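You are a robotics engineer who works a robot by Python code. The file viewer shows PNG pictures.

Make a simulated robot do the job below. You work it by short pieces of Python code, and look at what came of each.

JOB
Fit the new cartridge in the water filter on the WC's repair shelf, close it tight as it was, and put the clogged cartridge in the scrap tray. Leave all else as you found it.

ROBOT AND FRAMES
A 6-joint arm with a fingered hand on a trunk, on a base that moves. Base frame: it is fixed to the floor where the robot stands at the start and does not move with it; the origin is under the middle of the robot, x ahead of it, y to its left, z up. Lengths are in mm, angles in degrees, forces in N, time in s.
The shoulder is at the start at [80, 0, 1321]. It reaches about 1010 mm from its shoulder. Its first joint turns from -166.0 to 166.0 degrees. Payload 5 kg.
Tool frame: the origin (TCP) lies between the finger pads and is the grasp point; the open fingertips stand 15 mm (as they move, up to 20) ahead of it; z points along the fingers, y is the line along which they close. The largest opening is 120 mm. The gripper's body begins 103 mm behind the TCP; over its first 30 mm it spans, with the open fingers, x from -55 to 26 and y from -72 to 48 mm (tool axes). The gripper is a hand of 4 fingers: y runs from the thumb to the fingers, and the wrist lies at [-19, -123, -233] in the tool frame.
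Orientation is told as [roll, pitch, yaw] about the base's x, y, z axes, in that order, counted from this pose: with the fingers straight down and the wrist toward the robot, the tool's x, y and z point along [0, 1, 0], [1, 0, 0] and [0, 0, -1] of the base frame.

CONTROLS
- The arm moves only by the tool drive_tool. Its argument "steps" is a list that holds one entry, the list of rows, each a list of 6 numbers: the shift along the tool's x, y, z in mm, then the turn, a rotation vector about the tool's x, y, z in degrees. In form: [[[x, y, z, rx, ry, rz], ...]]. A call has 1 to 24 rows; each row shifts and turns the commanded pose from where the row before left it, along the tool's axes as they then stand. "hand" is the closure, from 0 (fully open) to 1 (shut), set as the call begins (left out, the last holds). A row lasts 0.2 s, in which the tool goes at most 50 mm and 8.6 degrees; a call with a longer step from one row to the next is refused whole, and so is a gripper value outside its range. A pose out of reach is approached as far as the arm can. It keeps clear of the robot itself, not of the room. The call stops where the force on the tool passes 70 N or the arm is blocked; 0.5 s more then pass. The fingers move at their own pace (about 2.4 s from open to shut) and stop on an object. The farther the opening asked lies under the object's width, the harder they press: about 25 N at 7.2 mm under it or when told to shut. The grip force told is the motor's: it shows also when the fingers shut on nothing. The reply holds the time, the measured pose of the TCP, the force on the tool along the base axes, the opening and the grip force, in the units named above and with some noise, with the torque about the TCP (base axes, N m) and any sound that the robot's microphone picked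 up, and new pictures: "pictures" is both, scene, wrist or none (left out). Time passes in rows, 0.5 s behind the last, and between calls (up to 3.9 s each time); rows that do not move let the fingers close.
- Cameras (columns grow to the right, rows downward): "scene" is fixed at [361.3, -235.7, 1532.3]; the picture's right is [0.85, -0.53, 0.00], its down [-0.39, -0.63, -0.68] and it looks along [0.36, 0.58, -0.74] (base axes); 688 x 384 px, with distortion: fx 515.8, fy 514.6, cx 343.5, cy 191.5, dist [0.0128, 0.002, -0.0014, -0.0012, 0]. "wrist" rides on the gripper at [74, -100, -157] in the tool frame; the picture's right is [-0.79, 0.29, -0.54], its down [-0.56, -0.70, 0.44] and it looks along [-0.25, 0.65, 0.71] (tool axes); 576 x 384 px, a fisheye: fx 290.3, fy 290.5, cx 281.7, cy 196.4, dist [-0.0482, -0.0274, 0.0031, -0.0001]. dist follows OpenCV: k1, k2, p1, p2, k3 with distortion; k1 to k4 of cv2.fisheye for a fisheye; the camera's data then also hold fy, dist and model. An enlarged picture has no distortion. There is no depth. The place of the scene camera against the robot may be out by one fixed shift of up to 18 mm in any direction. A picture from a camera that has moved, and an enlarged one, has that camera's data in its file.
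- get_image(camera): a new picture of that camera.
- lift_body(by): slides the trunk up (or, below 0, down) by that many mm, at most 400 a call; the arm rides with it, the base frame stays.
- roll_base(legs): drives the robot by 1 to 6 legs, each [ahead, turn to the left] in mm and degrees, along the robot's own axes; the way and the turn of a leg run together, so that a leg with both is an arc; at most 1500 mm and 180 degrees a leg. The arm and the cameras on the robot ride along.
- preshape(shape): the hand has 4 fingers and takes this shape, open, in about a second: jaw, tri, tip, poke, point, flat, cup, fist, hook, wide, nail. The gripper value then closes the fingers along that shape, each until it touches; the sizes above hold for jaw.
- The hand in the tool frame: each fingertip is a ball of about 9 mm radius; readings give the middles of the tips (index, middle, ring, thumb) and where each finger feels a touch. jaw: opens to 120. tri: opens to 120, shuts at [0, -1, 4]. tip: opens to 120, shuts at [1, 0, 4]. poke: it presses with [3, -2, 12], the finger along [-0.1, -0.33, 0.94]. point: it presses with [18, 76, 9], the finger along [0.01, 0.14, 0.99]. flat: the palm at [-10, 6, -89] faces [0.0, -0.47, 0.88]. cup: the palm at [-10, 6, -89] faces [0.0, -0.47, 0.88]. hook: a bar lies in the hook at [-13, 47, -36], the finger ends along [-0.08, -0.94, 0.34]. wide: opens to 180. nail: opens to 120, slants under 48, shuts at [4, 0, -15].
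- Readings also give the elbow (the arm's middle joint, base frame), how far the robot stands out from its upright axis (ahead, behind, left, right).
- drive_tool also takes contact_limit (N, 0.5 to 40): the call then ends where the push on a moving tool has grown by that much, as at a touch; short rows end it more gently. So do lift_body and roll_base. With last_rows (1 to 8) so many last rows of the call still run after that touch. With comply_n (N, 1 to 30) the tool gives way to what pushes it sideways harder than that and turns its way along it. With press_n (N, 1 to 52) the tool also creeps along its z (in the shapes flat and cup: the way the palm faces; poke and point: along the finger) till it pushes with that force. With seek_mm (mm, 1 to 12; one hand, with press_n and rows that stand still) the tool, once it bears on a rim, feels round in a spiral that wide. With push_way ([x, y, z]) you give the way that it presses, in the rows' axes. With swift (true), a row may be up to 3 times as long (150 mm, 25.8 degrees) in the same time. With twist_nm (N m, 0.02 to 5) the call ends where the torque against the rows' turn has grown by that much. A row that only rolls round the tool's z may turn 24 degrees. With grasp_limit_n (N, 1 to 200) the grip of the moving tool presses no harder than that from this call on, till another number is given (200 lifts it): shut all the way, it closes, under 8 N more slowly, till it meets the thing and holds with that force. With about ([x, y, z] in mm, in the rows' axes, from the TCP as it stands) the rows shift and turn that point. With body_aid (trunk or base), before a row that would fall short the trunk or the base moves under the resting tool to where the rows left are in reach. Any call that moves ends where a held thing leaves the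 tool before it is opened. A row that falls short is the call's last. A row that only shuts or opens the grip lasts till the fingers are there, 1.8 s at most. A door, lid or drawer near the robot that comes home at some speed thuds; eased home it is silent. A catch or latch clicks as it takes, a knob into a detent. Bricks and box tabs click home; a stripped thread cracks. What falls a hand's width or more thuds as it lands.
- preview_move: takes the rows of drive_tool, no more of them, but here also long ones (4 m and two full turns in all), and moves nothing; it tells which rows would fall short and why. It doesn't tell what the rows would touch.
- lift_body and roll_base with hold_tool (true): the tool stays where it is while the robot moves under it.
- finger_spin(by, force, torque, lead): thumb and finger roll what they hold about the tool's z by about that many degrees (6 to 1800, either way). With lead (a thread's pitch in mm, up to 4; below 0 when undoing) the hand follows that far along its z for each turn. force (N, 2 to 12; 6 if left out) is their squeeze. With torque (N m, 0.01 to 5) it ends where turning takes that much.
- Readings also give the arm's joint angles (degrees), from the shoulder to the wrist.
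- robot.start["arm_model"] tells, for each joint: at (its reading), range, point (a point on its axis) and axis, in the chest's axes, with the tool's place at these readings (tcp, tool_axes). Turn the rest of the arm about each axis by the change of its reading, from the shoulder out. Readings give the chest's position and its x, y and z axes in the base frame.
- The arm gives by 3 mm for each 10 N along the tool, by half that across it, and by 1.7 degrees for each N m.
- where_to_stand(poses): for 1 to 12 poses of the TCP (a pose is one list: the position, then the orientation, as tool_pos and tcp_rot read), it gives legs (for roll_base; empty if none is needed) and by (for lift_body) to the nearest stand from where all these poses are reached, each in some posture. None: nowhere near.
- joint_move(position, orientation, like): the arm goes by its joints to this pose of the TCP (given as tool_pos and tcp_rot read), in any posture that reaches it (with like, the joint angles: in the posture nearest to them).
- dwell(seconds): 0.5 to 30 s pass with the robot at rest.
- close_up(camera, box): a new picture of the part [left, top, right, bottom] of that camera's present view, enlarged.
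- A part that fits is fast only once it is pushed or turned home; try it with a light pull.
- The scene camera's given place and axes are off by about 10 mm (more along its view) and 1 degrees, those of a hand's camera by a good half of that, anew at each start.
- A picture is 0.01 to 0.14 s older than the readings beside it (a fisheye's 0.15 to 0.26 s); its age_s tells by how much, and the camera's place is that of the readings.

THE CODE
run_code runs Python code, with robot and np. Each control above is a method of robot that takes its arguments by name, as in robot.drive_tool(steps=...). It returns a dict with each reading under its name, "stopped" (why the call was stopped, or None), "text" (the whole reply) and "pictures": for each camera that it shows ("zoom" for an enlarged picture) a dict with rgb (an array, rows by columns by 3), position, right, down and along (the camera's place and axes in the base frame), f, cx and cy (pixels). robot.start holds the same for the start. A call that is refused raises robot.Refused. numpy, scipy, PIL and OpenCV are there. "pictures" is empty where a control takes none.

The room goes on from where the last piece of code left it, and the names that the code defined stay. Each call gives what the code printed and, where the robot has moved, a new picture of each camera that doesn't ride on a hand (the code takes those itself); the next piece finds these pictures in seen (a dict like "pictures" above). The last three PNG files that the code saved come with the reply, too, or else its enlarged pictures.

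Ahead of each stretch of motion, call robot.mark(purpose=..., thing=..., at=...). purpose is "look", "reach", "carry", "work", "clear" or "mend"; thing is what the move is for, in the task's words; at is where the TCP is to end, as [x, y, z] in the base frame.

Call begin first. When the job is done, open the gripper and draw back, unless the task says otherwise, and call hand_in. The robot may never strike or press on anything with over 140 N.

Request:
begin()

```text
The code runs in /workdir/runs/start0.
clock: 0.0
tool_pos: [514.8, 496.8, 1055.0]
tcp_rot: [0.0, 0.0, 0.0]
force: [0.4, 0.9, -0.3]
wrist_torque: [0.0, 0.03, 0.01]
finger_gap: 119.6
gripper_force: 0.0
shape: jaw
fingertips: [[8.1, 68.0, 3.8], [-13.8, 69.2, 4.8], [-36.6, 68.8, 0.1], [-0.3, -68.9, 1.8]]
joint angles: [-56.9, 44.9, 0.0, 93.5, -33.0, -112.3, 36.9]
elbow: [252.0, 262.6, 1061.9]
trunk travel left (down, up): [-600.0, 240.0]
robot x, y, heading: [1.2, 3.0, 0.0]
stands out: [606.0, 296.0, 588.0, 338.0]
chest position: [-1.2, 0.5, 1320.3]
chest axes: [[1.0, 0.0, -0.0001], [0.0, 1.0, -0.0002], [0.0001, 0.0002, 1.0]]
at 0 s; pictures: scene
```

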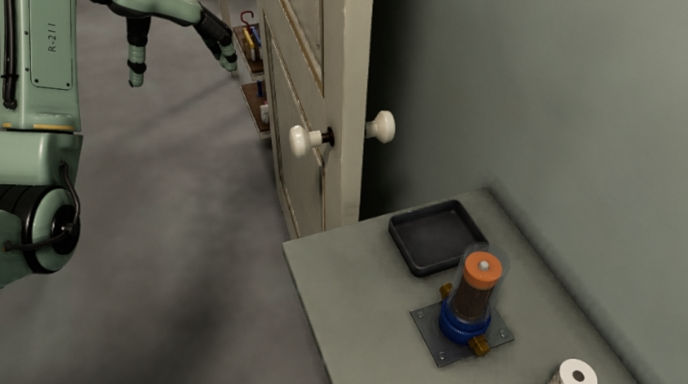

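```python
import json
print({k:v for k,v in robot.start.items() if k not in('pictures','text')})
from PIL import Image
def save(p,name): Image.fromarray(p['rgb']).save(name)
r=robot.close_up(camera='scene',box=[390,190,640,384]); save(r['pictures']['zoom'],'z1.png')
print({k:v for k,v in r['pictures']['zoom'].items() if k!='rgb'})
r=robot.get_image(camera='wrist'); save(r['pictures']['wrist'],'w.png')
print({k:v for k,v in r['pictures']['wrist'].items() if k!='rgb'})
r=robot.get_image(camera='scene'); 
print({k:v for k,v in r['pictures']['scene'].items() if k!='rgb'})
Image.fromarray(r['pictures']['scene']['rgb']).resize((1376,768),Image.LANCZOS).save('s.png')
```

```text
{'stopped': None, 'clock': 0.0, 'tool_pos': [514.8, 496.8, 1055.0], 'tcp_rot': [0.0, 0.0, 0.0], 'force': [0.4, 0.9, -0.3], 'wrist_torque': [0.0, 0.03, 0.01], 'finger_gap': 119.6, 'gripper_force': 0.0, 'shape': 'jaw', 'fingertips': [[8.1, 68.0, 3.8], [-13.8, 69.2, 4.8], [-36.6, 68.8, 0.1], [-0.3, -68.9, 1.8]], 'joint angles': [-56.9, 44.9, 0.0, 93.5, -33.0, -112.3, 36.9], 'elbow': [252.0, 262.6, 1061.9], 'trunk travel left (down, up)': [-600.0, 240.0], 'robot x, y, heading': [1.2, 3.0, 0.0], 'stands out': [606.0, 296.0, 588.0, 338.0], 'chest position': [-1.2, 0.5, 1320.3], 'chest axes': [[1.0, 0.0, -0.0001], [0.0, 1.0, -0.0002], [0.0001, 0.0002, 1.0]], 'arm_model': {'at': [-56.9, 44.94, 0.0, 93.48, -32.98, -112.29, 36.94], 'range': [[-164.0, 164.0], [-66.0, 124.0], [0.0, 0.0], [2.0, 147.0], [-164.0, 164.0], [-115.0, 115.0], [-172.0, 172.0]], 'point': [[79.9, -0.3, 105.1], [79.9, -0.2, 0.1], [127.0, 72.0, -86.4], [251.9, 263.6, -260.7], [307.2, 348.4, -205.0], [390.9, 476.8, -32.1], [433.0, 476.9, -88.0]], 'axis': [[0.0001, 0.0002, -1.0], [0.8377, -0.5461, 0.0], [0.0, 0.0, 0.0], [0.8377, -0.5461, 0.0], [0.3624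, 0.5558, 0.7481], [0.4803, -0.7993, 0.3612], [0.6016, 0.0005, -0.7988]], 'slides': [False, False, False, False, False, False, False], 'tcp': [513.8, 496.4, -265.2], 'tool_axes': [[-0.0002, 1.0, 0.0005], [1.0, 0.0002, -0.0003], [-0.0003, 0.0005, -1.0]]}}
{'position': array([ 361.3, -235.7, 1532.3]), 'right': array([ 0.8509, -0.5254,  0.    ]), 'down': array([-0.3862, -0.6255, -0.678 ]), 'along': array([ 0.3562,  0.5769, -0.7351]), 'f': 1014.4, 'cx': 7.3, 'cy': 2.8, 'age_s': 0.026}
{'position': array([ 414.4,  570.4, 1212.1]), 'right': array([ 0.2898, -0.7884,  0.5426]), 'down': array([-0.6987, -0.5617, -0.4432]), 'along': array([ 0.6542, -0.2506, -0.7137]), 'f': 290.3, 'cx': 281.7, 'cy': 196.4, 'fy': 290.5, 'dist': array([-0.0482, -0.0274,  0.0031, -0.0001]), 'model': 'fisheye', 'age_s': 0.178}
{'position': array([ 361.3, -235.7, 1532.3]), 'right': array([ 0.8509, -0.5254,  0.    ]), 'down': array([-0.3862, -0.6255, -0.678 ]), 'along': array([ 0.3562,  0.5769, -0.7351]), 'f': 515.8, 'cx': 343.5, 'cy': 191.5, 'fy': 514.6, 'dist': array([ 0.0128,  0.002 , -0.0014, -0.0012,  0.    ]), 'model': 'radial', 'age_s': 0.026}
at 0 s; pictures: z1.png, w.png, s.png
```

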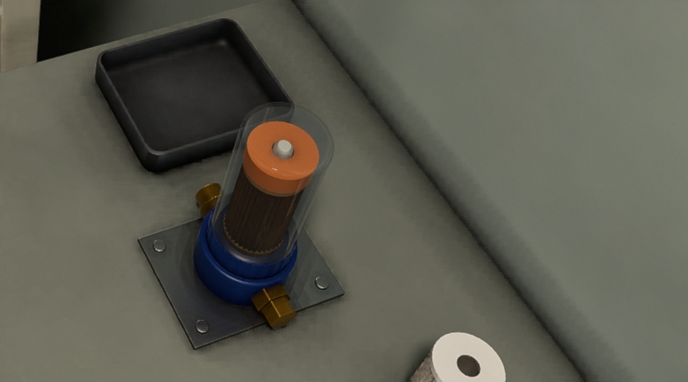

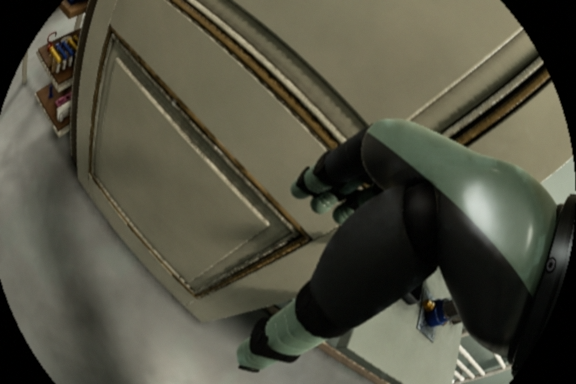

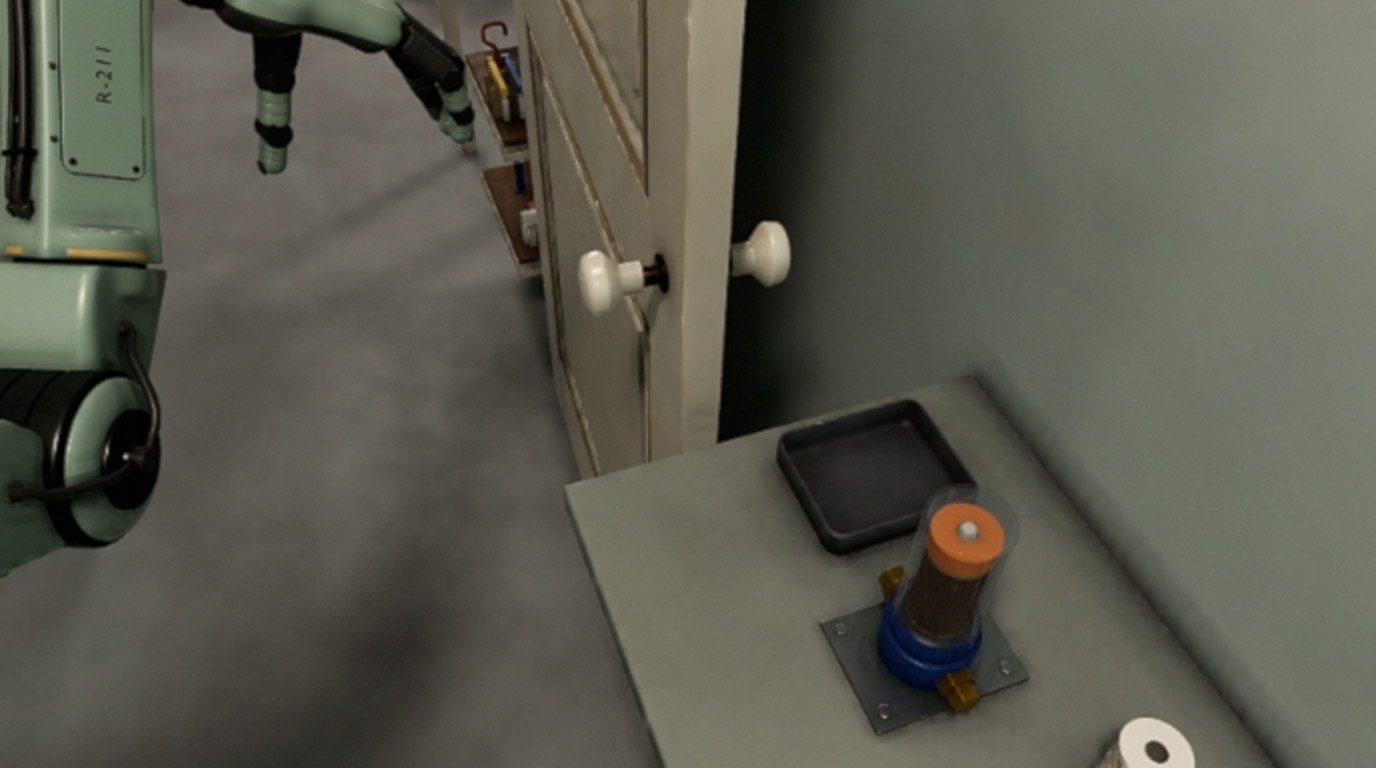

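```python
Z={}
def zoom(name,box,cam='scene'):
    r=robot.close_up(camera=cam,box=box); p=r['pictures']['zoom']; Z[name]=p; save(p,name+'.png'); print(name,p['rgb'].shape,{k:v for k,v in p.items() if k!='rgb'}); return p
zoom('a',[400,235,540,375]); zoom('b',[530,320,645,384]); zoom('c',[440,238,525,310])
```

```text
a (382, 688, 3) {'position': array([ 361.3, -235.7, 1532.3]), 'right': array([ 0.8509, -0.5254,  0.    ]), 'down': array([-0.3862, -0.6255, -0.678 ]), 'along': array([ 0.3562,  0.5769, -0.7351]), 'f': 1404.9, 'cx': -0.6, 'cy': -118.8, 'age_s': 0.026}
b (382, 688, 3) {'position': array([ 361.3, -235.7, 1532.3]), 'right': array([ 0.8509, -0.5254,  0.    ]), 'down': array([-0.3862, -0.6255, -0.678 ]), 'along': array([ 0.3562,  0.5769, -0.7351]), 'f': 3071.5, 'cx': -1106.5, 'cy': -766.0, 'age_s': 0.026}
c (382, 688, 3) {'position': array([ 361.3, -235.7, 1532.3]), 'right': array([ 0.8509, -0.5254,  0.    ]), 'down': array([-0.3862, -0.6255, -0.678 ]), 'along': array([ 0.3562,  0.5769, -0.7351]), 'f': 2729.1, 'cx': -391.7, 'cy': -246.7, 'age_s': 0.026}
at 0 s; pictures: a.png, b.png, c.png
```

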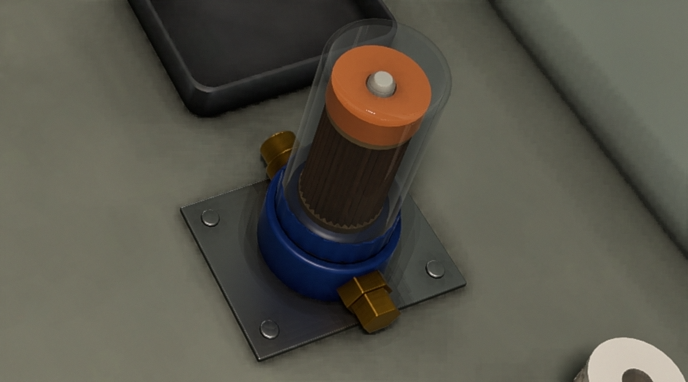

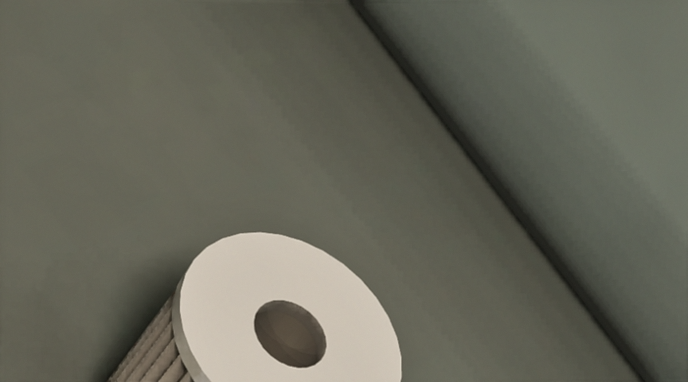

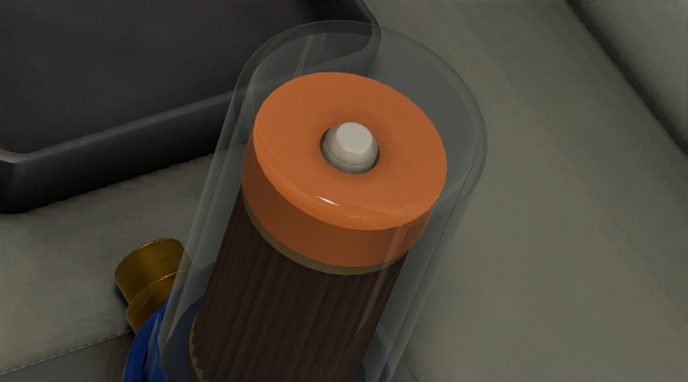

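```python
zoom('wa',[390,270,500,350],'wrist'); zoom('wb',[300,250,520,384],'wrist'); zoom('d',[425,285,510,365])
```

```text
wa (576, 576, 3) {'position': array([ 414.4,  570.4, 1212.1]), 'right': array([ 0.2898, -0.7884,  0.5426]), 'down': array([-0.6987, -0.5617, -0.4432]), 'along': array([ 0.6542, -0.2506, -0.7137]), 'f': 687.2, 'cx': -279.1, 'cy': -107.3, 'age_s': 0.178}
wb (576, 576, 3) {'position': array([ 414.4,  570.4, 1212.1]), 'right': array([ 0.2898, -0.7884,  0.5426]), 'down': array([-0.6987, -0.5617, -0.4432]), 'along': array([ 0.6542, -0.2506, -0.7137]), 'f': 276.8, 'cx': -17.9, 'cy': -17.9, 'age_s': 0.178}
d (382, 688, 3) {'position': array([ 361.3, -235.7, 1532.3]), 'right': array([ 0.8509, -0.5254,  0.    ]), 'down': array([-0.3862, -0.6255, -0.678 ]), 'along': array([ 0.3562,  0.5769, -0.7351]), 'f': 2460.3, 'cx': -247.7, 'cy': -447.5, 'age_s': 0.026}
at 0 s; pictures: wa.png, wb.png, d.png
```

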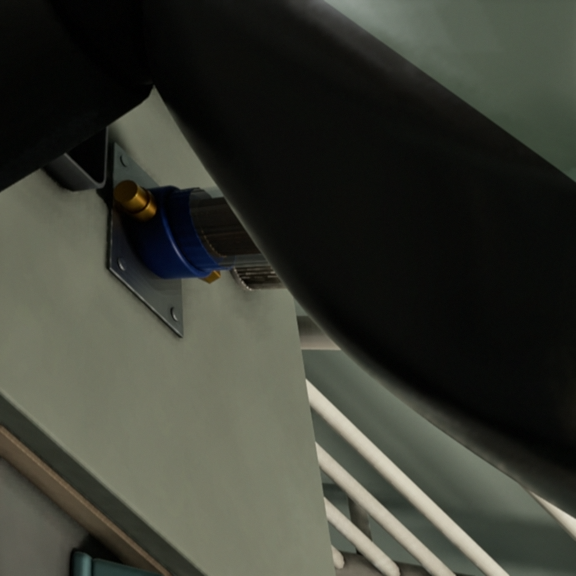

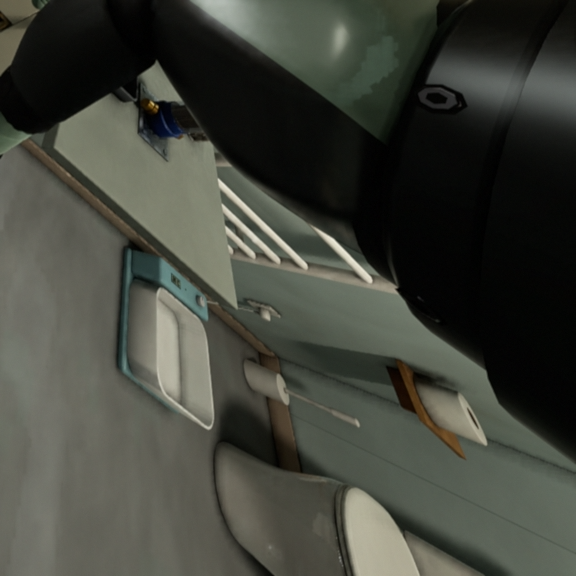

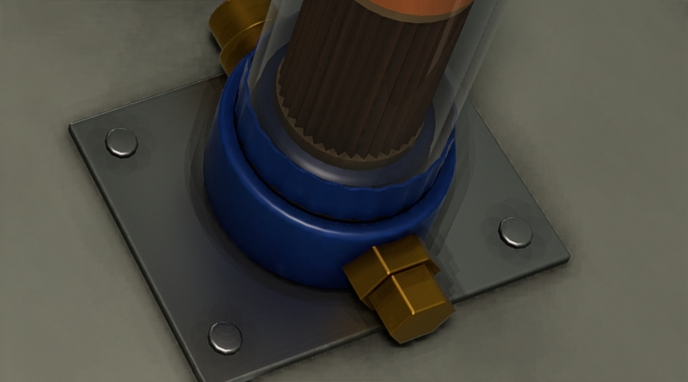

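```python
import cv2
def ray(p,u,v):
    m=p.get('model')
    if m=='fisheye':
        K=np.array([[p['f'],0,p['cx']],[0,p['fy'],p['cy']],[0,0,1]])
        x,y=cv2.fisheye.undistortPoints(np.array([[[u,v]]],float),K,np.array(p['dist']))[0,0]
    elif m=='radial':
        K=np.array([[p['f'],0,p['cx']],[0,p['fy'],p['cy']],[0,0,1]])
        x,y=cv2.undistortPoints(np.array([[[u,v]]],float),K,np.array(p['dist']))[0,0]
    else:
        x,y=(u-p['cx'])/p['f'],(v-p['cy'])/p['f']
    d=x*np.array(p['right'])+y*np.array(p['down'])+np.array(p['along'])
    return np.array(p['position'],float),d/np.linalg.norm(d)
def tri(*rays):
    A=np.zeros((3,3));b=np.zeros(3)
    for o,d in rays:
        M=np.eye(3)-np.outer(d,d);A+=M;b+=M@o
    X=np.linalg.solve(A,b)
    return X,[round(float(np.linalg.norm(np.cross(X-o,d))),1) for o,d in rays]
def onz(p,u,v,z):
    o,d=ray(p,u,v);return o+d*(z-o[2])/d[2]
def proj(p,X):
    X=np.atleast_2d(X)-np.array(p['position']); c=np.stack([X@np.array(p['right']),X@np.array(p['down']),X@np.array(p['along'])],1)
    m=p.get('model')
    if m:
        K=np.array([[p['f'],0,p['cx']],[0,p['fy'],p['cy']],[0,0,1]])
        if m=='fisheye': return cv2.fisheye.projectPoints(c[:,None,:],np.zeros(3),np.zeros(3),K,np.array(p['dist']))[0][:,0]
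        return cv2.projectPoints(c,np.zeros(3),np.zeros(3),K,np.array(p['dist']))[0][:,0]
    return np.stack([p['f']*c[:,0]/c[:,2]+p['cx'],p['f']*c[:,1]/c[:,2]+p['cy']],1)
np.set_printoptions(precision=1,suppress=True)
for a,b in [((180,209),(108,266)),((259,360),(182,337)),((210,217),(122,264)),((269,329),(174,313))]:
    print(tri(ray(Z['a'],*a),ray(Z['wa'],*b)))
```

```text
(array([645.2,  36.8, 864.7]), [3.1, 3.1])
(array([627.7, -51.1, 865.3]), [2.6, 2.6])
(array([653.2,  23. , 867.9]), [1.9, 1.9])
(array([641.5, -41.5, 866.8]), [2.6, 2.6])
at 0 s; pictures: none, as the robot has not moved
```

```python
S=robot.get_image(camera='scene')['pictures']['scene']
zt=862
print('plate',[onz(Z['a'],*q,865) for q in [(180,209),(259,360),(466,284)]])
print('screws',[onz(Z['a'],*q,867) for q in [(210,217),(269,329),(435,268)]])
print('shelf',[onz(S,q[0]/2,q[1]/2,zt) for q in [(566,486),(664,767),(976,376),(1275,767)]])
print('tray',[onz(S,q[0]/2,q[1]/2,zt+22) for q in [(776,436),(915,398),(978,484),(832,540)]])
sc=np.array([onz(Z['a'],*q,867) for q in [(210,217),(435,268)]]).mean(0);print(sc)
def onaxis(p,u,v,xy):
    o,d=ray(p,u,v); t=np.dot(np.array(xy)-o[:2],d[:2])/np.dot(d[:2],d[:2]); return o+t*d
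print('post top',onaxis(Z['c'],352,134,sc[:2]))
print('orange top',onaxis(Z['c'],350,149,sc[:2]))
for z in (940,950,960): print('new',onz(Z['b'],290,334,z))
for z in (1000,1050,1100):print('knob',onz(S,300,141,z),onz(S,385,126,z))
zoom('e',[380,190,500,285]); zoom('f',[270,60,420,250])
```

```text
plate [array([641.8,  35.8, 865. ]), array([625. , -51.5, 865. ]), array([740.4, -75.6, 865. ])]
screws [array([651.6,  22.8, 867. ]), array([638.5, -42.2, 867. ]), array([732.1, -61.2, 867. ])]
shelf [array([543.1, 245. , 862. ]), array([492.5,   5.3, 862. ]), array([909.2, 162.4, 862. ]), array([ 833.7, -204.9,  862. ])]
tray [array([706.3, 184.7, 884. ]), array([830. , 157.3, 884. ]), array([812.8,  61.3, 884. ]), array([683.6,  79.4, 884. ])]
[691.8 -19.2 867. ]
post top [ 692.8  -20.7 1017.4]
orange top [ 693.2  -21.3 1011.9]
new [ 727.6 -166.6  940. ]
new [ 721.4 -167.8  950. ]
new [ 715.2 -169.   960. ]
knob [ 617.9  307.6 1000. ] [ 750.   268.2 1000. ]
knob [ 593.8  256.6 1050. ] [ 713.5  220.8 1050. ]
knob [ 569.7  205.6 1100. ] [ 676.9  173.5 1100. ]
e (382, 688, 3) {'position': array([ 361.3, -235.7, 1532.3]), 'right': array([ 0.9, -0.5,  0. ]), 'down': array([-0.4, -0.6, -0.7]), 'along': array([ 0.4,  0.6, -0.7]), 'f': 2069.5, 'cx': -43.4, 'cy': 5.8, 'age_s': 0.026}
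f (382, 688, 3) {'position': array([ 361.3, -235.7, 1532.3]), 'right': array([ 0.9, -0.5,  0. ]), 'down': array([-0.4, -0.6, -0.7]), 'along': array([ 0.4,  0.6, -0.7]), 'f': 1036.5, 'cx': 340.8, 'cy': 264.3, 'age_s': 0.026}
at 0 s; pictures: e.png, f.png
```

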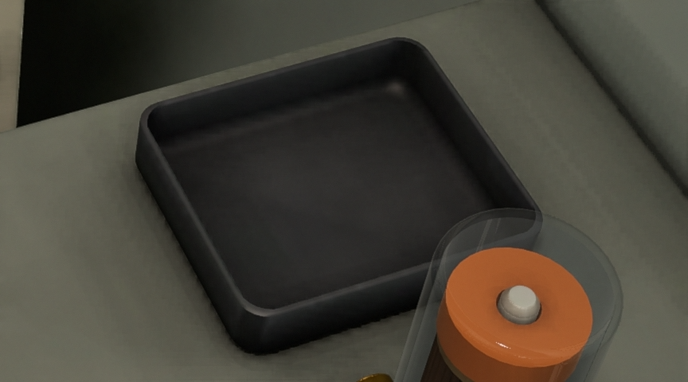

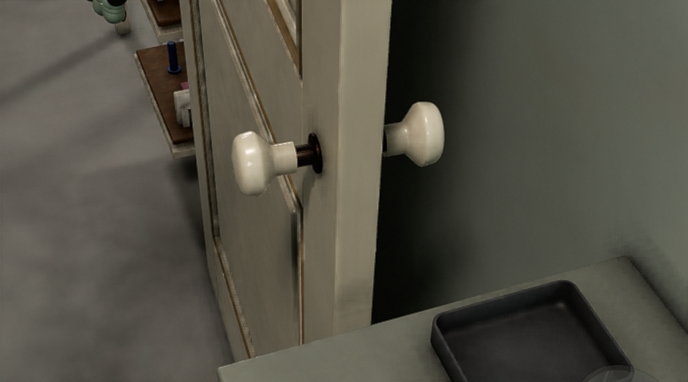

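```python
from scipy.optimize import least_squares
from PIL import ImageDraw
def fitc(p,pts,z):
    P=np.array([onz(p,u,v,z)[:2] for u,v in pts])
    f=lambda q:np.linalg.norm(P-q[:2],axis=1)-q[2]
    s=least_squares(f,[*P.mean(0),20]);return s.x,np.abs(s.fun).max()
def fit_axis(p,pts,xy,z0=950):
    # z such that centre is closest to xy
    s=least_squares(lambda z:fitc(p,pts,z[0])[0][:2]-np.array(xy),[z0],diff_step=1e-3);return round(s.x[0],1),fitc(p,pts,s.x[0])
ax=(692.5,-20)
print('orange top',fit_axis(Z['c'],[(254,128),(280,84),(330,72),(400,92),(447,165),(430,213),(375,230),(300,205),(266,168)],ax))
print('orange hole',fit_axis(Z['c'],[(320,143),(335,125),(380,152),(356,174),(330,165)],ax))
print('orange bot',fit_axis(Z['c'],[(242,185),(262,225),(300,253),(350,266),(390,260),(410,246)],ax))
print('cap bot',fit_axis(Z['c'],[(244,205),(262,234),(300,262),(350,275),(390,267)],ax))
print('bowl top',fit_axis(Z['c'],[(243,78),(275,36),(335,20),(400,33),(455,72),(485,125),(485,160)],ax))
print('cart bot',fit_axis(Z['d'],[(275,95),(285,128),(315,158),(360,170),(400,160),(420,135)],ax))
print('collar top',fit_axis(Z['d'],[(243,95),(255,135),(295,172),(350,187),(400,183),(435,162)],ax))
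print('collar bot',fit_axis(Z['d'],[(235,115),(245,155),(290,203),(350,222),(400,213),(435,185)],ax))
print('head bot',fit_axis(Z['d'],[(204,170),(215,215),(255,262),(300,284),(340,287)],ax))
for z in (940,950,960,970):
  print('new top',z,fitc(Z['b'],[(181,300),(200,255),(255,232),(320,250),(375,295),(401,360),(190,345)],z),fitc(Z['b'],[(254,325),(280,300),(315,318),(326,345),(303,368),(268,352)],z))
```

```text
orange top (np.float64(1012.1), (array([693.4, -21.4,  21.7]), np.float64(0.8650754634729552)))
orange hole (np.float64(1011.8), (array([693.2, -21.1,   6.9]), np.float64(0.1277946865311428)))
orange bot (np.float64(996.8), (array([693.1, -20.9,  21.8]), np.float64(0.2164084675269642)))
cap bot (np.float64(993.8), (array([693.3, -21.3,  22. ]), np.float64(0.15364431137922097)))
bowl top (np.float64(1023.7), (array([693.3, -21.3,  27.6]), np.float64(0.4108049069274493)))
cart bot (np.float64(914.6), (array([692.8, -20.4,  20.7]), np.float64(0.15189939580042378)))
collar top (np.float64(918.4), (array([691.8, -19. ,  29.5]), np.float64(0.709547116131148)))
collar bot (np.float64(902.0), (array([692.6, -20.1,  30. ]), np.float64(0.16554436511227877)))
head bot (np.float64(866.9), (array([691.9, -19. ,  32.7]), np.float64(0.21476543776054058)))
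new top 940 (array([ 727.8, -166.5,   20.7]), np.float64(0.261063566396615)) (array([ 727.7, -166.6,    6.8]), np.float64(0.1553226957259648))
new top 950 (array([ 721.6, -167.7,   20.4]), np.float64(0.25665594221540644)) (array([ 721.5, -167.8,    6.7]), np.float64(0.1527003307800019))
new top 960 (array([ 715.4, -168.9,   20. ]), np.float64(0.25224831816455406)) (array([ 715.3, -168.9,    6.5]), np.float64(0.15007796582889377))
new top 970 (array([ 709.2, -170. ,   19.7]), np.float64(0.2478406940942115)) (array([ 709.1, -170.1,    6.4]), np.float64(0.14745560087572773))
at 0 s; pictures: none, as the robot has not moved
```

```python
from scipy.spatial.transform import Rotation as Rot
am=robot.start['arm_model']
q0=np.array(am['at']);PT=np.array(am['point']);AX=np.array(am['axis']);RNG=np.array(am['range'])
T0=np.eye(4);T0[:3,:3]=np.array(am['tool_axes']).T;T0[:3,3]=am['tcp']
R0=np.array([[0,1,0],[1,0,0],[0,0,-1.]]).T
def Rof(rpy): return Rot.from_euler('xyz',rpy,degrees=True).as_matrix()@R0
def rpyof(R): return Rot.from_matrix(R@R0.T).as_euler('xyz',degrees=True)
def fk(q,full=False):
    T=np.eye(4);pts=[]
    for i in range(7):
        pts.append((T@np.r_[PT[i],1])[:3])
        if i==2: continue
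        R=Rot.from_rotvec(AX[i]/np.linalg.norm(AX[i])*np.radians(q[i]-q0[i])).as_matrix()
        M=np.eye(4);M[:3,:3]=R;M[:3,3]=PT[i]-R@PT[i];T=T@M
    return (T@T0,np.array(pts)) if full else T@T0
idx=[0,1,3,4,5,6]
def ik(p,R,chest,qi,bounded=False):
    def f(x):
        q=np.zeros(7);q[idx]=x;T=fk(q)
        return np.r_[T[:3,3]+chest-p,200*Rot.from_matrix(T[:3,:3]@R.T).as_rotvec()]
    s=least_squares(f,np.array(qi)[idx]);q=np.zeros(7);q[idx]=s.x
    return q,np.linalg.norm(s.fun)
def margin(q): return min(min(q[i]-RNG[i,0],RNG[i,1]-q[i]) for i in idx)
for dz in (0,120,230):
  ch=np.array([-1.2,.5,1320.3+dz])
  for z in (995,1130):
    print('dz',dz,'z',z)
    qc,_=ik(np.array([692,-20,z]),Rof([0,0,0]),ch,[0,45,0,90,0,-100,0])
    for sg in(1,-1):
      q=qc
      for yaw in range(0,121,30):
        if sg==-1 and yaw==0: continue
        q,e=ik(np.array([692,-20,z]),Rof([0,0,sg*yaw]),ch,q)
        _,pts=fk(q,True)
        print('  ',sg*yaw,q,round(e,1),round(margin(q)),'elbow',pts[3]+ch,'wrist',pts[5]+ch)
```

```text
dz 0 z 995
   0 [   4.6   31.2    0.   108.9    2.8 -103.1   -3.1] 0.0 12 elbow [321.9 -19.4 992.3] wrist [ 569.   -39.4 1228. ]
   30 [  10.8   34.8    0.   101.8   24.1 -105.4  -27.8] 0.0 10 elbow [ 337.9  -49.1 1008. ] wrist [ 595.2  -98.3 1228. ]
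   60 [  13.5   41.4    0.    88.3   38.6 -112.2  -52.9] 0.0 3 elbow [ 368.9  -69.3 1040.8] wrist [ 647.3 -136.2 1228. ]
   90 [  12.8   50.     0.    70.7   43.5 -121.4  -79.5] 0.0 -6 elbow [ 406.9  -74.  1088. ] wrist [ 711.4 -143.  1228. ]
   120 [   9.6   59.2    0.    51.3   37.1 -129.7 -110.2] 0.0 -15 elbow [ 443.   -61.4 1145.1] wrist [ 770.2 -116.9 1228.1]
   -30 [  -2.8   31.8    0.   107.7  -19.9 -106.2   21.5] 0.0 9 elbow [325.8  12.4 994.8] wrist [ 575.8   24.6 1228.1]
   -60 [  -8.1   36.3    0.    98.6  -37.7 -113.9   45.9] 0.0 1 elbow [ 348.4   38.9 1015.4] wrist [ 613.7   76.8 1228.1]
   -90 [  -9.8   43.7    0.    83.7  -46.  -124.5   71.8] 0.0 -9 elbow [ 383.2   52.9 1052.6] wrist [ 672.6  102.9 1228.1]
   -120 [  -8.3   52.5    0.    65.4  -41.7 -134.7  102.6] 0.0 -20 elbow [ 421.5   50.3 1103.1] wrist [ 736.6   96.2 1228.1]
dz 0 z 1130
   0 [   4.6   46.2    0.   110.2    3.2 -119.5   -2.1] 0.0 -5 elbow [ 398.5  -25.6 1066.8] wrist [ 569.   -39.4 1363. ]
   30 [  10.8   48.8    0.   103.2   26.8 -119.4  -20.7] 0.0 -4 elbow [ 404.6  -61.9 1081.3] wrist [ 595.2  -98.3 1363. ]
   60 [  13.5   54.     0.    89.7   43.3 -122.8  -42.6] 0.0 -8 elbow [ 421.   -81.8 1112.3] wrist [ 647.3 -136.2 1363. ]
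   90 [  12.8   61.1    0.    72.3   50.2 -130.2  -68.1] 0.0 -15 elbow [ 444.6  -82.5 1157.6] wrist [ 711.4 -143.  1363. ]
   120 [   9.6   69.2    0.    53.4   44.9 -139.   -99.1] 0.0 -24 elbow [ 467.6  -65.5 1212.2] wrist [ 770.3 -116.9 1363. ]
   -30 [  -2.8   46.7    0.   109.1  -22.5 -121.3   15.1] 0.0 -6 elbow [ 400.9   16.1 1069.1] wrist [ 575.8   24.6 1363.1]
   -60 [  -8.1   50.     0.   100.   -43.3 -125.4   34.7] 0.0 -10 elbow [ 412.    48.  1088.3] wrist [ 613.7   76.8 1363.1]
   -90 [  -9.8   55.8    0.    85.2  -54.5 -133.2   58.4] 0.0 -18 elbow [ 431.9   61.4 1123.5] wrist [ 672.5  103.  1363.1]
   -120 [  -8.3   63.3    0.    67.1  -52.3 -143.3   88.7] 0.0 -28 elbow [ 455.8   55.3 1172.1] wrist [ 736.6   96.2 1363.1]
dz 120 z 995
   0 [  4.6  21.5   0.  101.4   2.8 -86.   -3.9] 0.0 29 elbow [ 263.6  -14.6 1076. ] wrist [ 569.   -39.4 1228. ]
   30 [ 10.8  25.9   0.   94.3  23.2 -90.4 -34.4] 0.0 25 elbow [ 287.3  -39.5 1090.9] wrist [ 595.2  -98.3 1228. ]
   60 [ 13.5  33.8   0.   80.4  35.8 -99.9 -62.6] 0.0 15 elbow [ 330.4  -60.1 1123.8] wrist [ 647.3 -136.2 1228. ]
   90 [  12.8   44.     0.    61.5   38.6 -110.   -90.6] 0.0 5 elbow [ 381.8  -68.3 1174.6] wrist [ 711.4 -143.  1228. ]
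   120 [   9.6   56.2    0.    37.3   30.9 -115.6 -121.5] 0.0 -1 elbow [ 433.4  -59.8 1245.9] wrist [ 770.2 -116.8 1228.1]
   -30 [ -2.8  22.3   0.  100.2 -19.  -90.1  27.2] 0.0 25 elbow [ 268.5    9.6 1078.3] wrist [ 575.8   24.6 1228.1]
   -60 [  -8.1   27.8    0.    91.   -34.7 -100.9   55.9] 0.0 14 elbow [ 300.4   32.  1098.2] wrist [ 613.7   76.8 1228.1]
   -90 [  -9.8   36.5    0.    75.6  -40.2 -113.3   83.7] 0.0 2 elbow [ 347.9   46.8 1136.1] wrist [ 672.6  102.9 1228.1]
   -120 [  -8.3   47.1    0.    55.4  -34.1 -122.5  114.7] 0.0 -8 elbow [ 400.    47.1 1191.8] wrist [ 736.7   96.2 1228.1]
dz 120 z 1130
   0 [   4.6   32.7    0.   109.4    2.9 -105.2   -3. ] 0.0 10 elbow [ 330.3  -20.  1118.7] wrist [ 569.   -39.4 1363. ]
   30 [  10.8   36.1    0.   102.3   24.3 -107.2  -27. ] 0.0 8 elbow [ 345.2  -50.5 1134.4] wrist [ 595.2  -98.3 1363. ]
   60 [  13.5   42.6    0.    88.8   39.  -113.6  -51.7] 0.0 1 elbow [ 374.6  -70.7 1167.2] wrist [ 647.3 -136.2 1363. ]
   90 [  12.8   51.     0.    71.3   44.2 -122.6  -78.2] 0.0 -8 elbow [ 411.   -74.9 1214.2] wrist [ 711.4 -143.  1363. ]
   120 [   9.6   60.     0.    52.1   37.9 -131.1 -108.9] 0.0 -16 elbow [ 445.5  -61.8 1270.6] wrist [ 770.3 -116.9 1363.1]
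   -30 [  -2.8   33.3    0.   108.2  -20.1 -108.    20.8] 0.0 7 elbow [ 334.1   12.8 1121.2] wrist [ 575.8   24.6 1363.1]
   -60 [  -8.1   37.7    0.    99.1  -38.2 -115.4   44.7] 0.0 0 elbow [ 355.3   39.9 1141.9] wrist [ 613.7   76.8 1363.1]
   -90 [  -9.8   44.8    0.    84.3  -46.9 -125.7   70.3] 0.0 -11 elbow [ 388.5   53.9 1178.9] wrist [ 672.6  102.9 1363.1]
   -120 [  -8.3   53.5    0.    66.1  -42.8 -135.9  101.1] 0.0 -21 elbow [ 425.2   50.8 1229.1] wrist [ 736.6   96.2 1363.1]
dz 230 z 995
   0 [  4.6  16.8   0.   89.2   3.  -69.1  -4.8] 0.0 46 elbow [ 232.7  -12.1 1171.8] wrist [ 569.   -39.4 1228. ]
   30 [ 10.8  21.7   0.   81.8  24.  -75.1 -41.1] 0.0 40 elbow [ 261.6  -34.6 1186.3] wrist [ 595.2  -98.3 1228. ]
   60 [ 13.5  31.    0.   66.7  35.3 -86.4 -72.2] 0.0 29 elbow [ 314.7  -56.3 1221.3] wrist [ 647.3 -136.2 1228. ]
   90 [  12.8   44.2    0.    42.7   36.1  -95.1 -102.1] 0.0 20 elbow [ 382.4  -68.5 1285.3] wrist [ 711.3 -143.  1228. ]
   120 [   9.6   59.8    0.    11.9   27.7  -93.7 -133. ] 12.6 10 elbow [ 444.9  -61.6 1379.2] wrist [ 751.2 -113.3 1235.9]
   -30 [ -2.8  17.6   0.   88.  -19.8 -74.2  32.8] 0.0 41 elbow [ 238.4    8.1 1174. ] wrist [ 575.8   24.6 1228.1]
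   -60 [ -8.1  23.9   0.   78.4 -34.  -87.2  65.2] 0.0 28 elbow [ 276.7   28.6 1193.8] wrist [ 613.7   76.8 1228.1]
   -90 [  -9.8   34.2    0.    61.1  -37.  -100.1   94.6] 0.0 15 elbow [ 335.5   44.7 1235.3] wrist [ 672.6  102.9 1228.1]
   -120 [  -8.3   49.3    0.    32.6  -29.3 -104.9  126.5] 0.0 10 elbow [ 409.    48.4 1314.2] wrist [ 736.7   96.2 1228.1]
dz 230 z 1130
   0 [  4.6  23.2   0.  103.4   2.8 -89.7  -3.7] 0.0 25 elbow [ 274.   -15.5 1191.5] wrist [ 569.   -39.4 1363. ]
   30 [ 10.8  27.4   0.   96.3  23.2 -93.7 -33. ] 0.0 21 elbow [ 296.3  -41.2 1206.7] wrist [ 595.2  -98.3 1363. ]
   60 [  13.5   35.1    0.    82.6   36.3 -102.7  -60.5] 0.0 12 elbow [ 337.1  -61.7 1239.5] wrist [ 647.3 -136.2 1363. ]
   90 [  12.8   44.9    0.    64.1   39.5 -112.7  -88.2] 0.0 2 elbow [ 385.6  -69.2 1289.2] wrist [ 711.4 -143.  1363. ]
   120 [   9.6   56.1    0.    41.7   32.1 -119.3 -119. ] 0.0 -4 elbow [ 433.   -59.7 1355.2] wrist [ 770.2 -116.8 1363.1]
   -30 [ -2.8  23.9   0.  102.2 -19.1 -93.6  26. ] 0.0 21 elbow [ 278.8   10.1 1193.9] wrist [ 575.8   24.6 1363.1]
   -60 [  -8.1   29.2    0.    93.1  -35.1 -103.8   53.8] 0.0 11 elbow [ 308.9   33.2 1214. ] wrist [ 613.7   76.8 1363.1]
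   -90 [  -9.8   37.6    0.    77.9  -41.2 -115.9   81.3] 0.0 -1 elbow [ 353.8   47.9 1251.6] wrist [ 672.6  102.9 1363.1]
   -120 [  -8.3   47.8    0.    58.3  -35.5 -125.5  112.2] 0.0 -10 elbow [ 402.9   47.5 1305.7] wrist [ 736.7   96.2 1363.1]
at 0 s; pictures: none, as the robot has not moved
```

```python
W=robot.get_image(camera='wrist')['pictures']['wrist']
Image.fromarray(W['rgb']).resize((1152,768),Image.LANCZOS).save('w.png')
print(onz(W,203,321,10),onz(W,77,170,10))
for q in [(340,5),(335,330),(390,5),(371,322)]:
    o,d=ray(Z['f'],*q);print(q,[ (o+d*(y-o[1])/d[1]) for y in (250,300)])
for q in [(183,5),(222,330)]:
    o,d=ray(Z['f'],*q);print(q,[ (o+d*(z-o[2])/d[2]) for z in (10,)])
```

```text
[670.7 260.5  10. ] [ 911.  1116.5   10. ]
(340, 5) [array([ 660.6,  250. , 1158. ]), array([ 691.4,  300. , 1119.5])]
(335, 330) [array([655.3, 250. , 832.7]), array([685.5, 300. , 760.7])]
(390, 5) [array([ 699.4,  250. , 1144.6]), array([ 734.2,  300. , 1104.7])]
(371, 322) [array([692.8, 250. , 819.7]), array([726.9, 300. , 746.4])]
(183, 5) [array([1231.6, 1953.9,   10. ])]
(222, 330) [array([819.5, 933.2,  10. ])]
at 0 s; pictures: w.png
```

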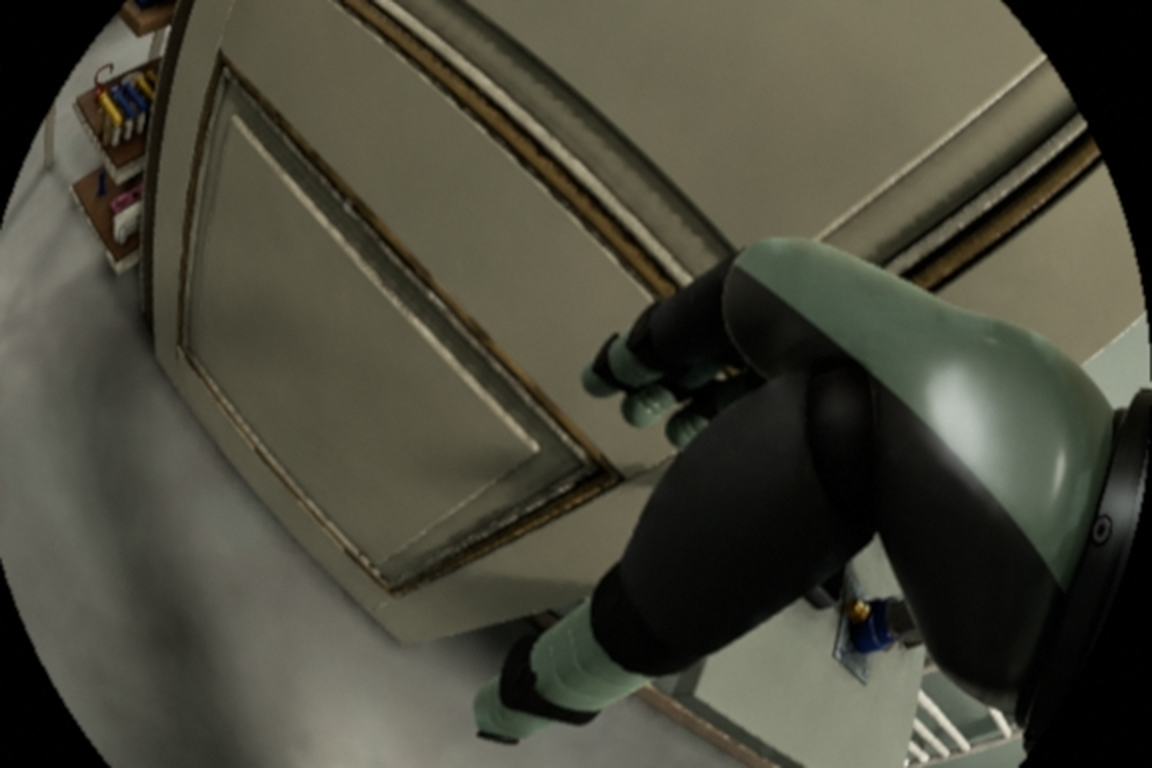

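```python
last=None
def show(r):
    global last; last=r
    print({k:r[k] for k in ('stopped','clock','tool_pos','tcp_rot','force','wrist_torque','finger_gap','gripper_force','joint angles','chest position') if k in r})
robot.mark(purpose='reach',thing='filter bowl',at=[515,497,1265])
r=robot.lift_body(by=210); print(r['text']); last=r
S1=robot.get_image(camera='scene')['pictures']['scene'];print(S1['position'])
W1=robot.get_image(camera='wrist')['pictures']['wrist'];save(W1,'w.png')
```

```text
clock: 3.2
tool_pos: [514.3, 495.8, 1264.2]
tcp_rot: [0.0, 0.0, 0.0]
force: [0.2, -0.5, -0.5]
wrist_torque: [0.0, 0.01, -0.01]
finger_gap: 119.6
gripper_force: 0.1
shape: jaw
fingertips: [[8.1, 68.0, 3.8], [-13.8, 69.2, 4.8], [-36.6, 68.8, 0.1], [-0.3, -68.9, 1.8]]
joint angles: [-56.9, 44.9, 0.0, 93.6, -33.0, -112.3, 36.9]
elbow: [251.8, 263.9, 1269.9]
trunk travel left (down, up): [-810.0, 30.0]
robot x, y, heading: [1.2, 3.0, 0.0]
stands out: [606.0, 296.0, 588.0, 338.0]
chest position: [1.2, 0.3, 1529.8]
chest axes: [[1.0, 0.0, -0.0002], [0.0, 1.0, -0.0004], [0.0002, 0.0004, 1.0]]
[ 361.3 -235.7 1532.3]
at 3 s; pictures: scene, w.png
```

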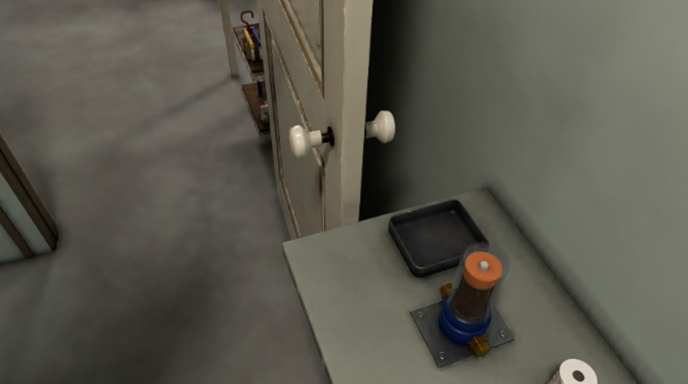

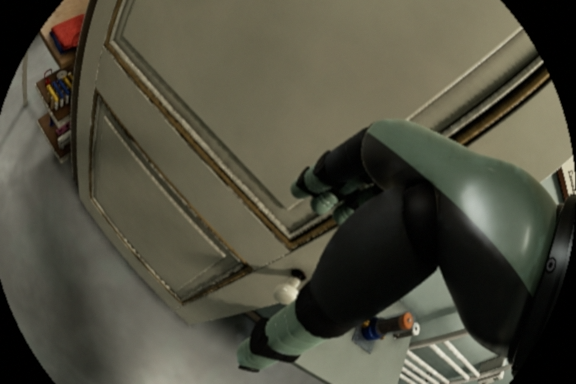

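```python
zoom('w1',[345,295,435,365],'wrist'); zoom('w1b',[230,250,500,384],'wrist')
```

```text
w1 (576, 576, 3) {'position': array([ 414.6,  568.7, 1420.3]), 'right': array([ 0.3, -0.8,  0.5]), 'down': array([-0.7, -0.6, -0.4]), 'along': array([ 0.7, -0.3, -0.7]), 'f': 1177.0, 'cx': -274.6, 'cy': -392.7, 'age_s': 0.173}
w1b (576, 576, 3) {'position': array([ 414.6,  568.7, 1420.3]), 'right': array([ 0.3, -0.8,  0.5]), 'down': array([-0.7, -0.6, -0.4]), 'along': array([ 0.7, -0.3, -0.7]), 'f': 343.8, 'cx': 75.3, 'cy': 40.4, 'age_s': 0.173}
at 3 s; pictures: w1.png, w1b.png
```

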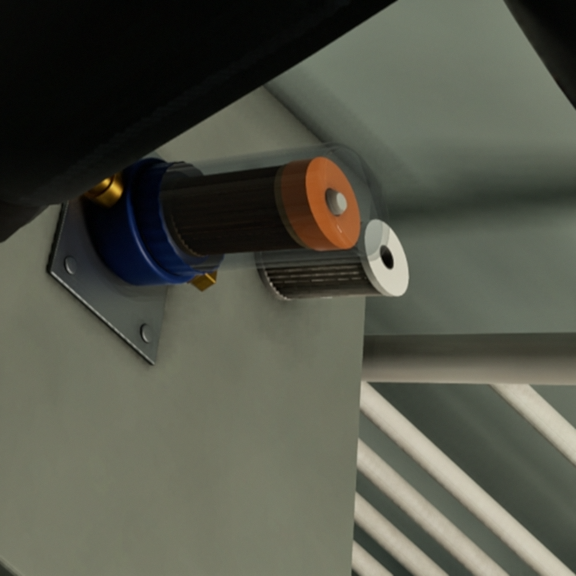

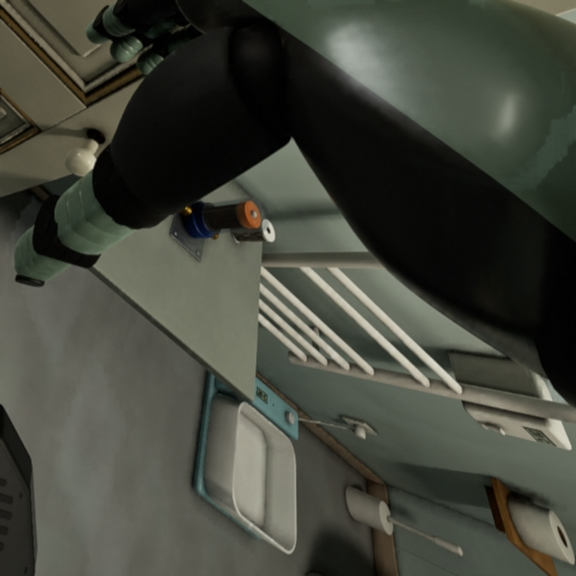

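```python
print('post',tri(ray(Z['c'],352,134),ray(Z['w1'],340,202)))
print('orange',tri(ray(Z['c'],350,149),ray(Z['w1'],333,203)))
print('new',tri(ray(Z['b'],290,334),ray(Z['w1'],386,257)))
for a,b,c in [((180,209),(108,266),(47,271)),((259,360),(182,337),(155,365)),((210,217),(122,264),(70,265)),((269,329),(174,313),(146,332))]:
    print(tri(ray(Z['a'],*a),ray(Z['wa'],*b),ray(Z['w1'],*c)))
print('knob',tri(ray(Z['f'],250,163),ray(Z['w1b'],80,162)))
print('shelf end',onz(Z['w1b'],255,402,862),onz(Z['w1'],364,330,862),onz(Z['w1'],353,570,862),onz(Z['w1b'],95,268,862))
print('rail', onz(Z['w1'],364,360,862))
```

```text
post (array([ 694.4,  -19.2, 1013.5]), [0.7, 0.7])
orange (array([ 694.5,  -20.1, 1008.8]), [0.5, 0.5])
new (array([ 727.9, -166.6,  940.2]), [0.4, 0.4])
(array([644.5,  36.5, 865. ]), [2.6, 3.6, 1.2])
(array([627.2, -51.6, 866.2]), [2.4, 3.1, 1.4])
(array([652.7,  22.7, 868.3]), [1.6, 2.3, 0.9])
(array([641. , -41.9, 867.5]), [2.4, 3.0, 1.1])
knob (array([625.5, 332.1, 976.7]), [1.0, 1.0])
shelf end [ 456.3 -211.6  862. ] [ 720.4 -256.5  862. ] [ 580.3 -232.6  862. ] [531.9 187.  862. ]
rail [ 701.3 -254.6  862. ]
at 3 s; pictures: none, as the robot has not moved
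```

```python
from scipy.spatial.transform import Slerp
from scipy.interpolate import CubicSpline
cmd={'p':np.array(last['tool_pos'],float),'R':Rof(last['tcp_rot'])}
def sync(r=None):
    r=r or last; cmd['p']=np.array(r['tool_pos'],float);cmd['R']=Rof(r['tcp_rot'])
def rows_from(poses):
    p,R=cmd['p'],cmd['R'];rows=[]
    for P,Q in poses:
        rows.append([*(R.T@(P-p)),*np.degrees(Rot.from_matrix(R.T@Q).as_rotvec())]);p,R=P,Q
    return [[float(round(x,3)) for x in w] for w in rows]
def path(wps,vmax=42,wmax=8.0,ease=True,nmin=1):
    # wps: list of (pos, rpy); smooth path from the commanded pose
    X=np.array([np.r_[cmd['p'],rpyof(cmd['R'])]]+[np.r_[p,a] for p,a in wps],float)
    d=np.maximum(np.linalg.norm(np.diff(X[:,:3],axis=0),axis=1)/vmax,np.linalg.norm(np.diff(X[:,3:],axis=0),axis=1)/wmax)
    s=np.r_[0,np.cumsum(np.maximum(d,1e-3))]
    from scipy.interpolate import PchipInterpolator
    f=PchipInterpolator(s,X) if len(X)>2 else (lambda t:X[0]+np.outer(t/s[-1],X[1]-X[0]))
    tt=np.linspace(0,s[-1],400);Y=f(tt)
    dd=np.maximum(np.linalg.norm(np.diff(Y[:,:3],axis=0),axis=1)/vmax,np.linalg.norm(np.diff(Y[:,3:],axis=0),axis=1)/wmax)
    L=np.r_[0,np.cumsum(dd)]
    n=max(nmin,int(np.ceil(L[-1]+(1 if ease and L[-1]>1.5 else 0)-1e-6)))
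    w=np.ones(n)
    if ease and n>=3: w[0]=w[-1]=0.5
    u=np.cumsum(w)/w.sum()*L[-1]
    Y=f(np.interp(u,L,tt)) if L[-1]>0 else np.repeat(X[-1:],n,0)
    return [(y[:3],Rof(y[3:])) for y in Y]
def check(poses):
    q=np.array(last['joint angles']);ch=np.array(last['chest position']);m=99
    for P,Q in poses:
        q,e=ik(P,Q,ch,q);m=min(m,margin(q) if e<1 else -99)
    return round(m,1)
log=[]
def run(poses,still=0,**kw):
    global last
    rows=rows_from(poses)+[[0.]*6]*still
    r=robot.drive_tool(steps=[rows],**kw);last=r;log.append(r)
    if r['stopped'] : sync(r)
    elif poses: cmd['p'],cmd['R']=np.array(poses[-1][0],float),poses[-1][1]
    print(' | '.join(l for l in r['text'].split('\n') if not l.startswith(('elbow','trunk','robot x','stands','chest axes','shape'))))
    return r
def go(wps,vmax=42,wmax=8.0,ease=True,nmin=1,**kw):
    return run(path(wps,vmax,wmax,ease,nmin),**kw)
cmd['R']=Rof([0,0,0])
P=path([((525,260,1235),(0,0,-5)),((560,130,1190),(0,0,-20)),((630,35,1130),(0,0,-45))])
print(len(P),check(P))
robot.mark(purpose='reach',thing='filter bowl',at=[694,-20,995])
r=robot.preshape(shape='tri');print(r['fingertips'])
r=run(P,hand=0.2)
W2=robot.get_image(camera='wrist')['pictures']['wrist'];Image.fromarray(W2['rgb']).resize((1152,768),Image.LANCZOS).save('w.png')
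print(proj(W2,[[694,-20,1013],[694,-20,865],[728,-167,940]]))
```

```text
14 -5.6
[[11.3, 67.4, 3.5], [-10.6, 68.9, 5.3], [-33.0, -9.2, -63.3], [-0.3, -69.8, 2.0]]
clock: 5.7 | tool_pos: [515.7, 444.4, 1262.8] | tcp_rot: [0.0, 0.0, 0.0] | force: [0.1, -0.1, -0.3] | wrist_torque: [0.0, -0.02, -0.01] | finger_gap: 97.8 | gripper_force: 0.1 | fingertips: [[10.7, 57.1, 5.0], [-11.1, 57.6, 5.0], [-33.3, -8.8, -66.4], [-0.1, -57.4, 4.5]] | joint angles: [-53.6, 40.5, 0.0, 103.0, -32.4, -115.4, 32.1] | out of reach, approached as far as the arm can: row 2 (row 2: joint 5 at its end (1 is at the shoulder); short by 10.0 mm and 0.0 degrees) | joints allow a turn about the tool's z of: [0.0, -100.0] | chest position: [0.8, 0.6, 1529.8]
[[399.8 314.8]
 [356.6 324.7]
 [408.1 324.6]]
at 6 s; pictures: scene, w.png
```

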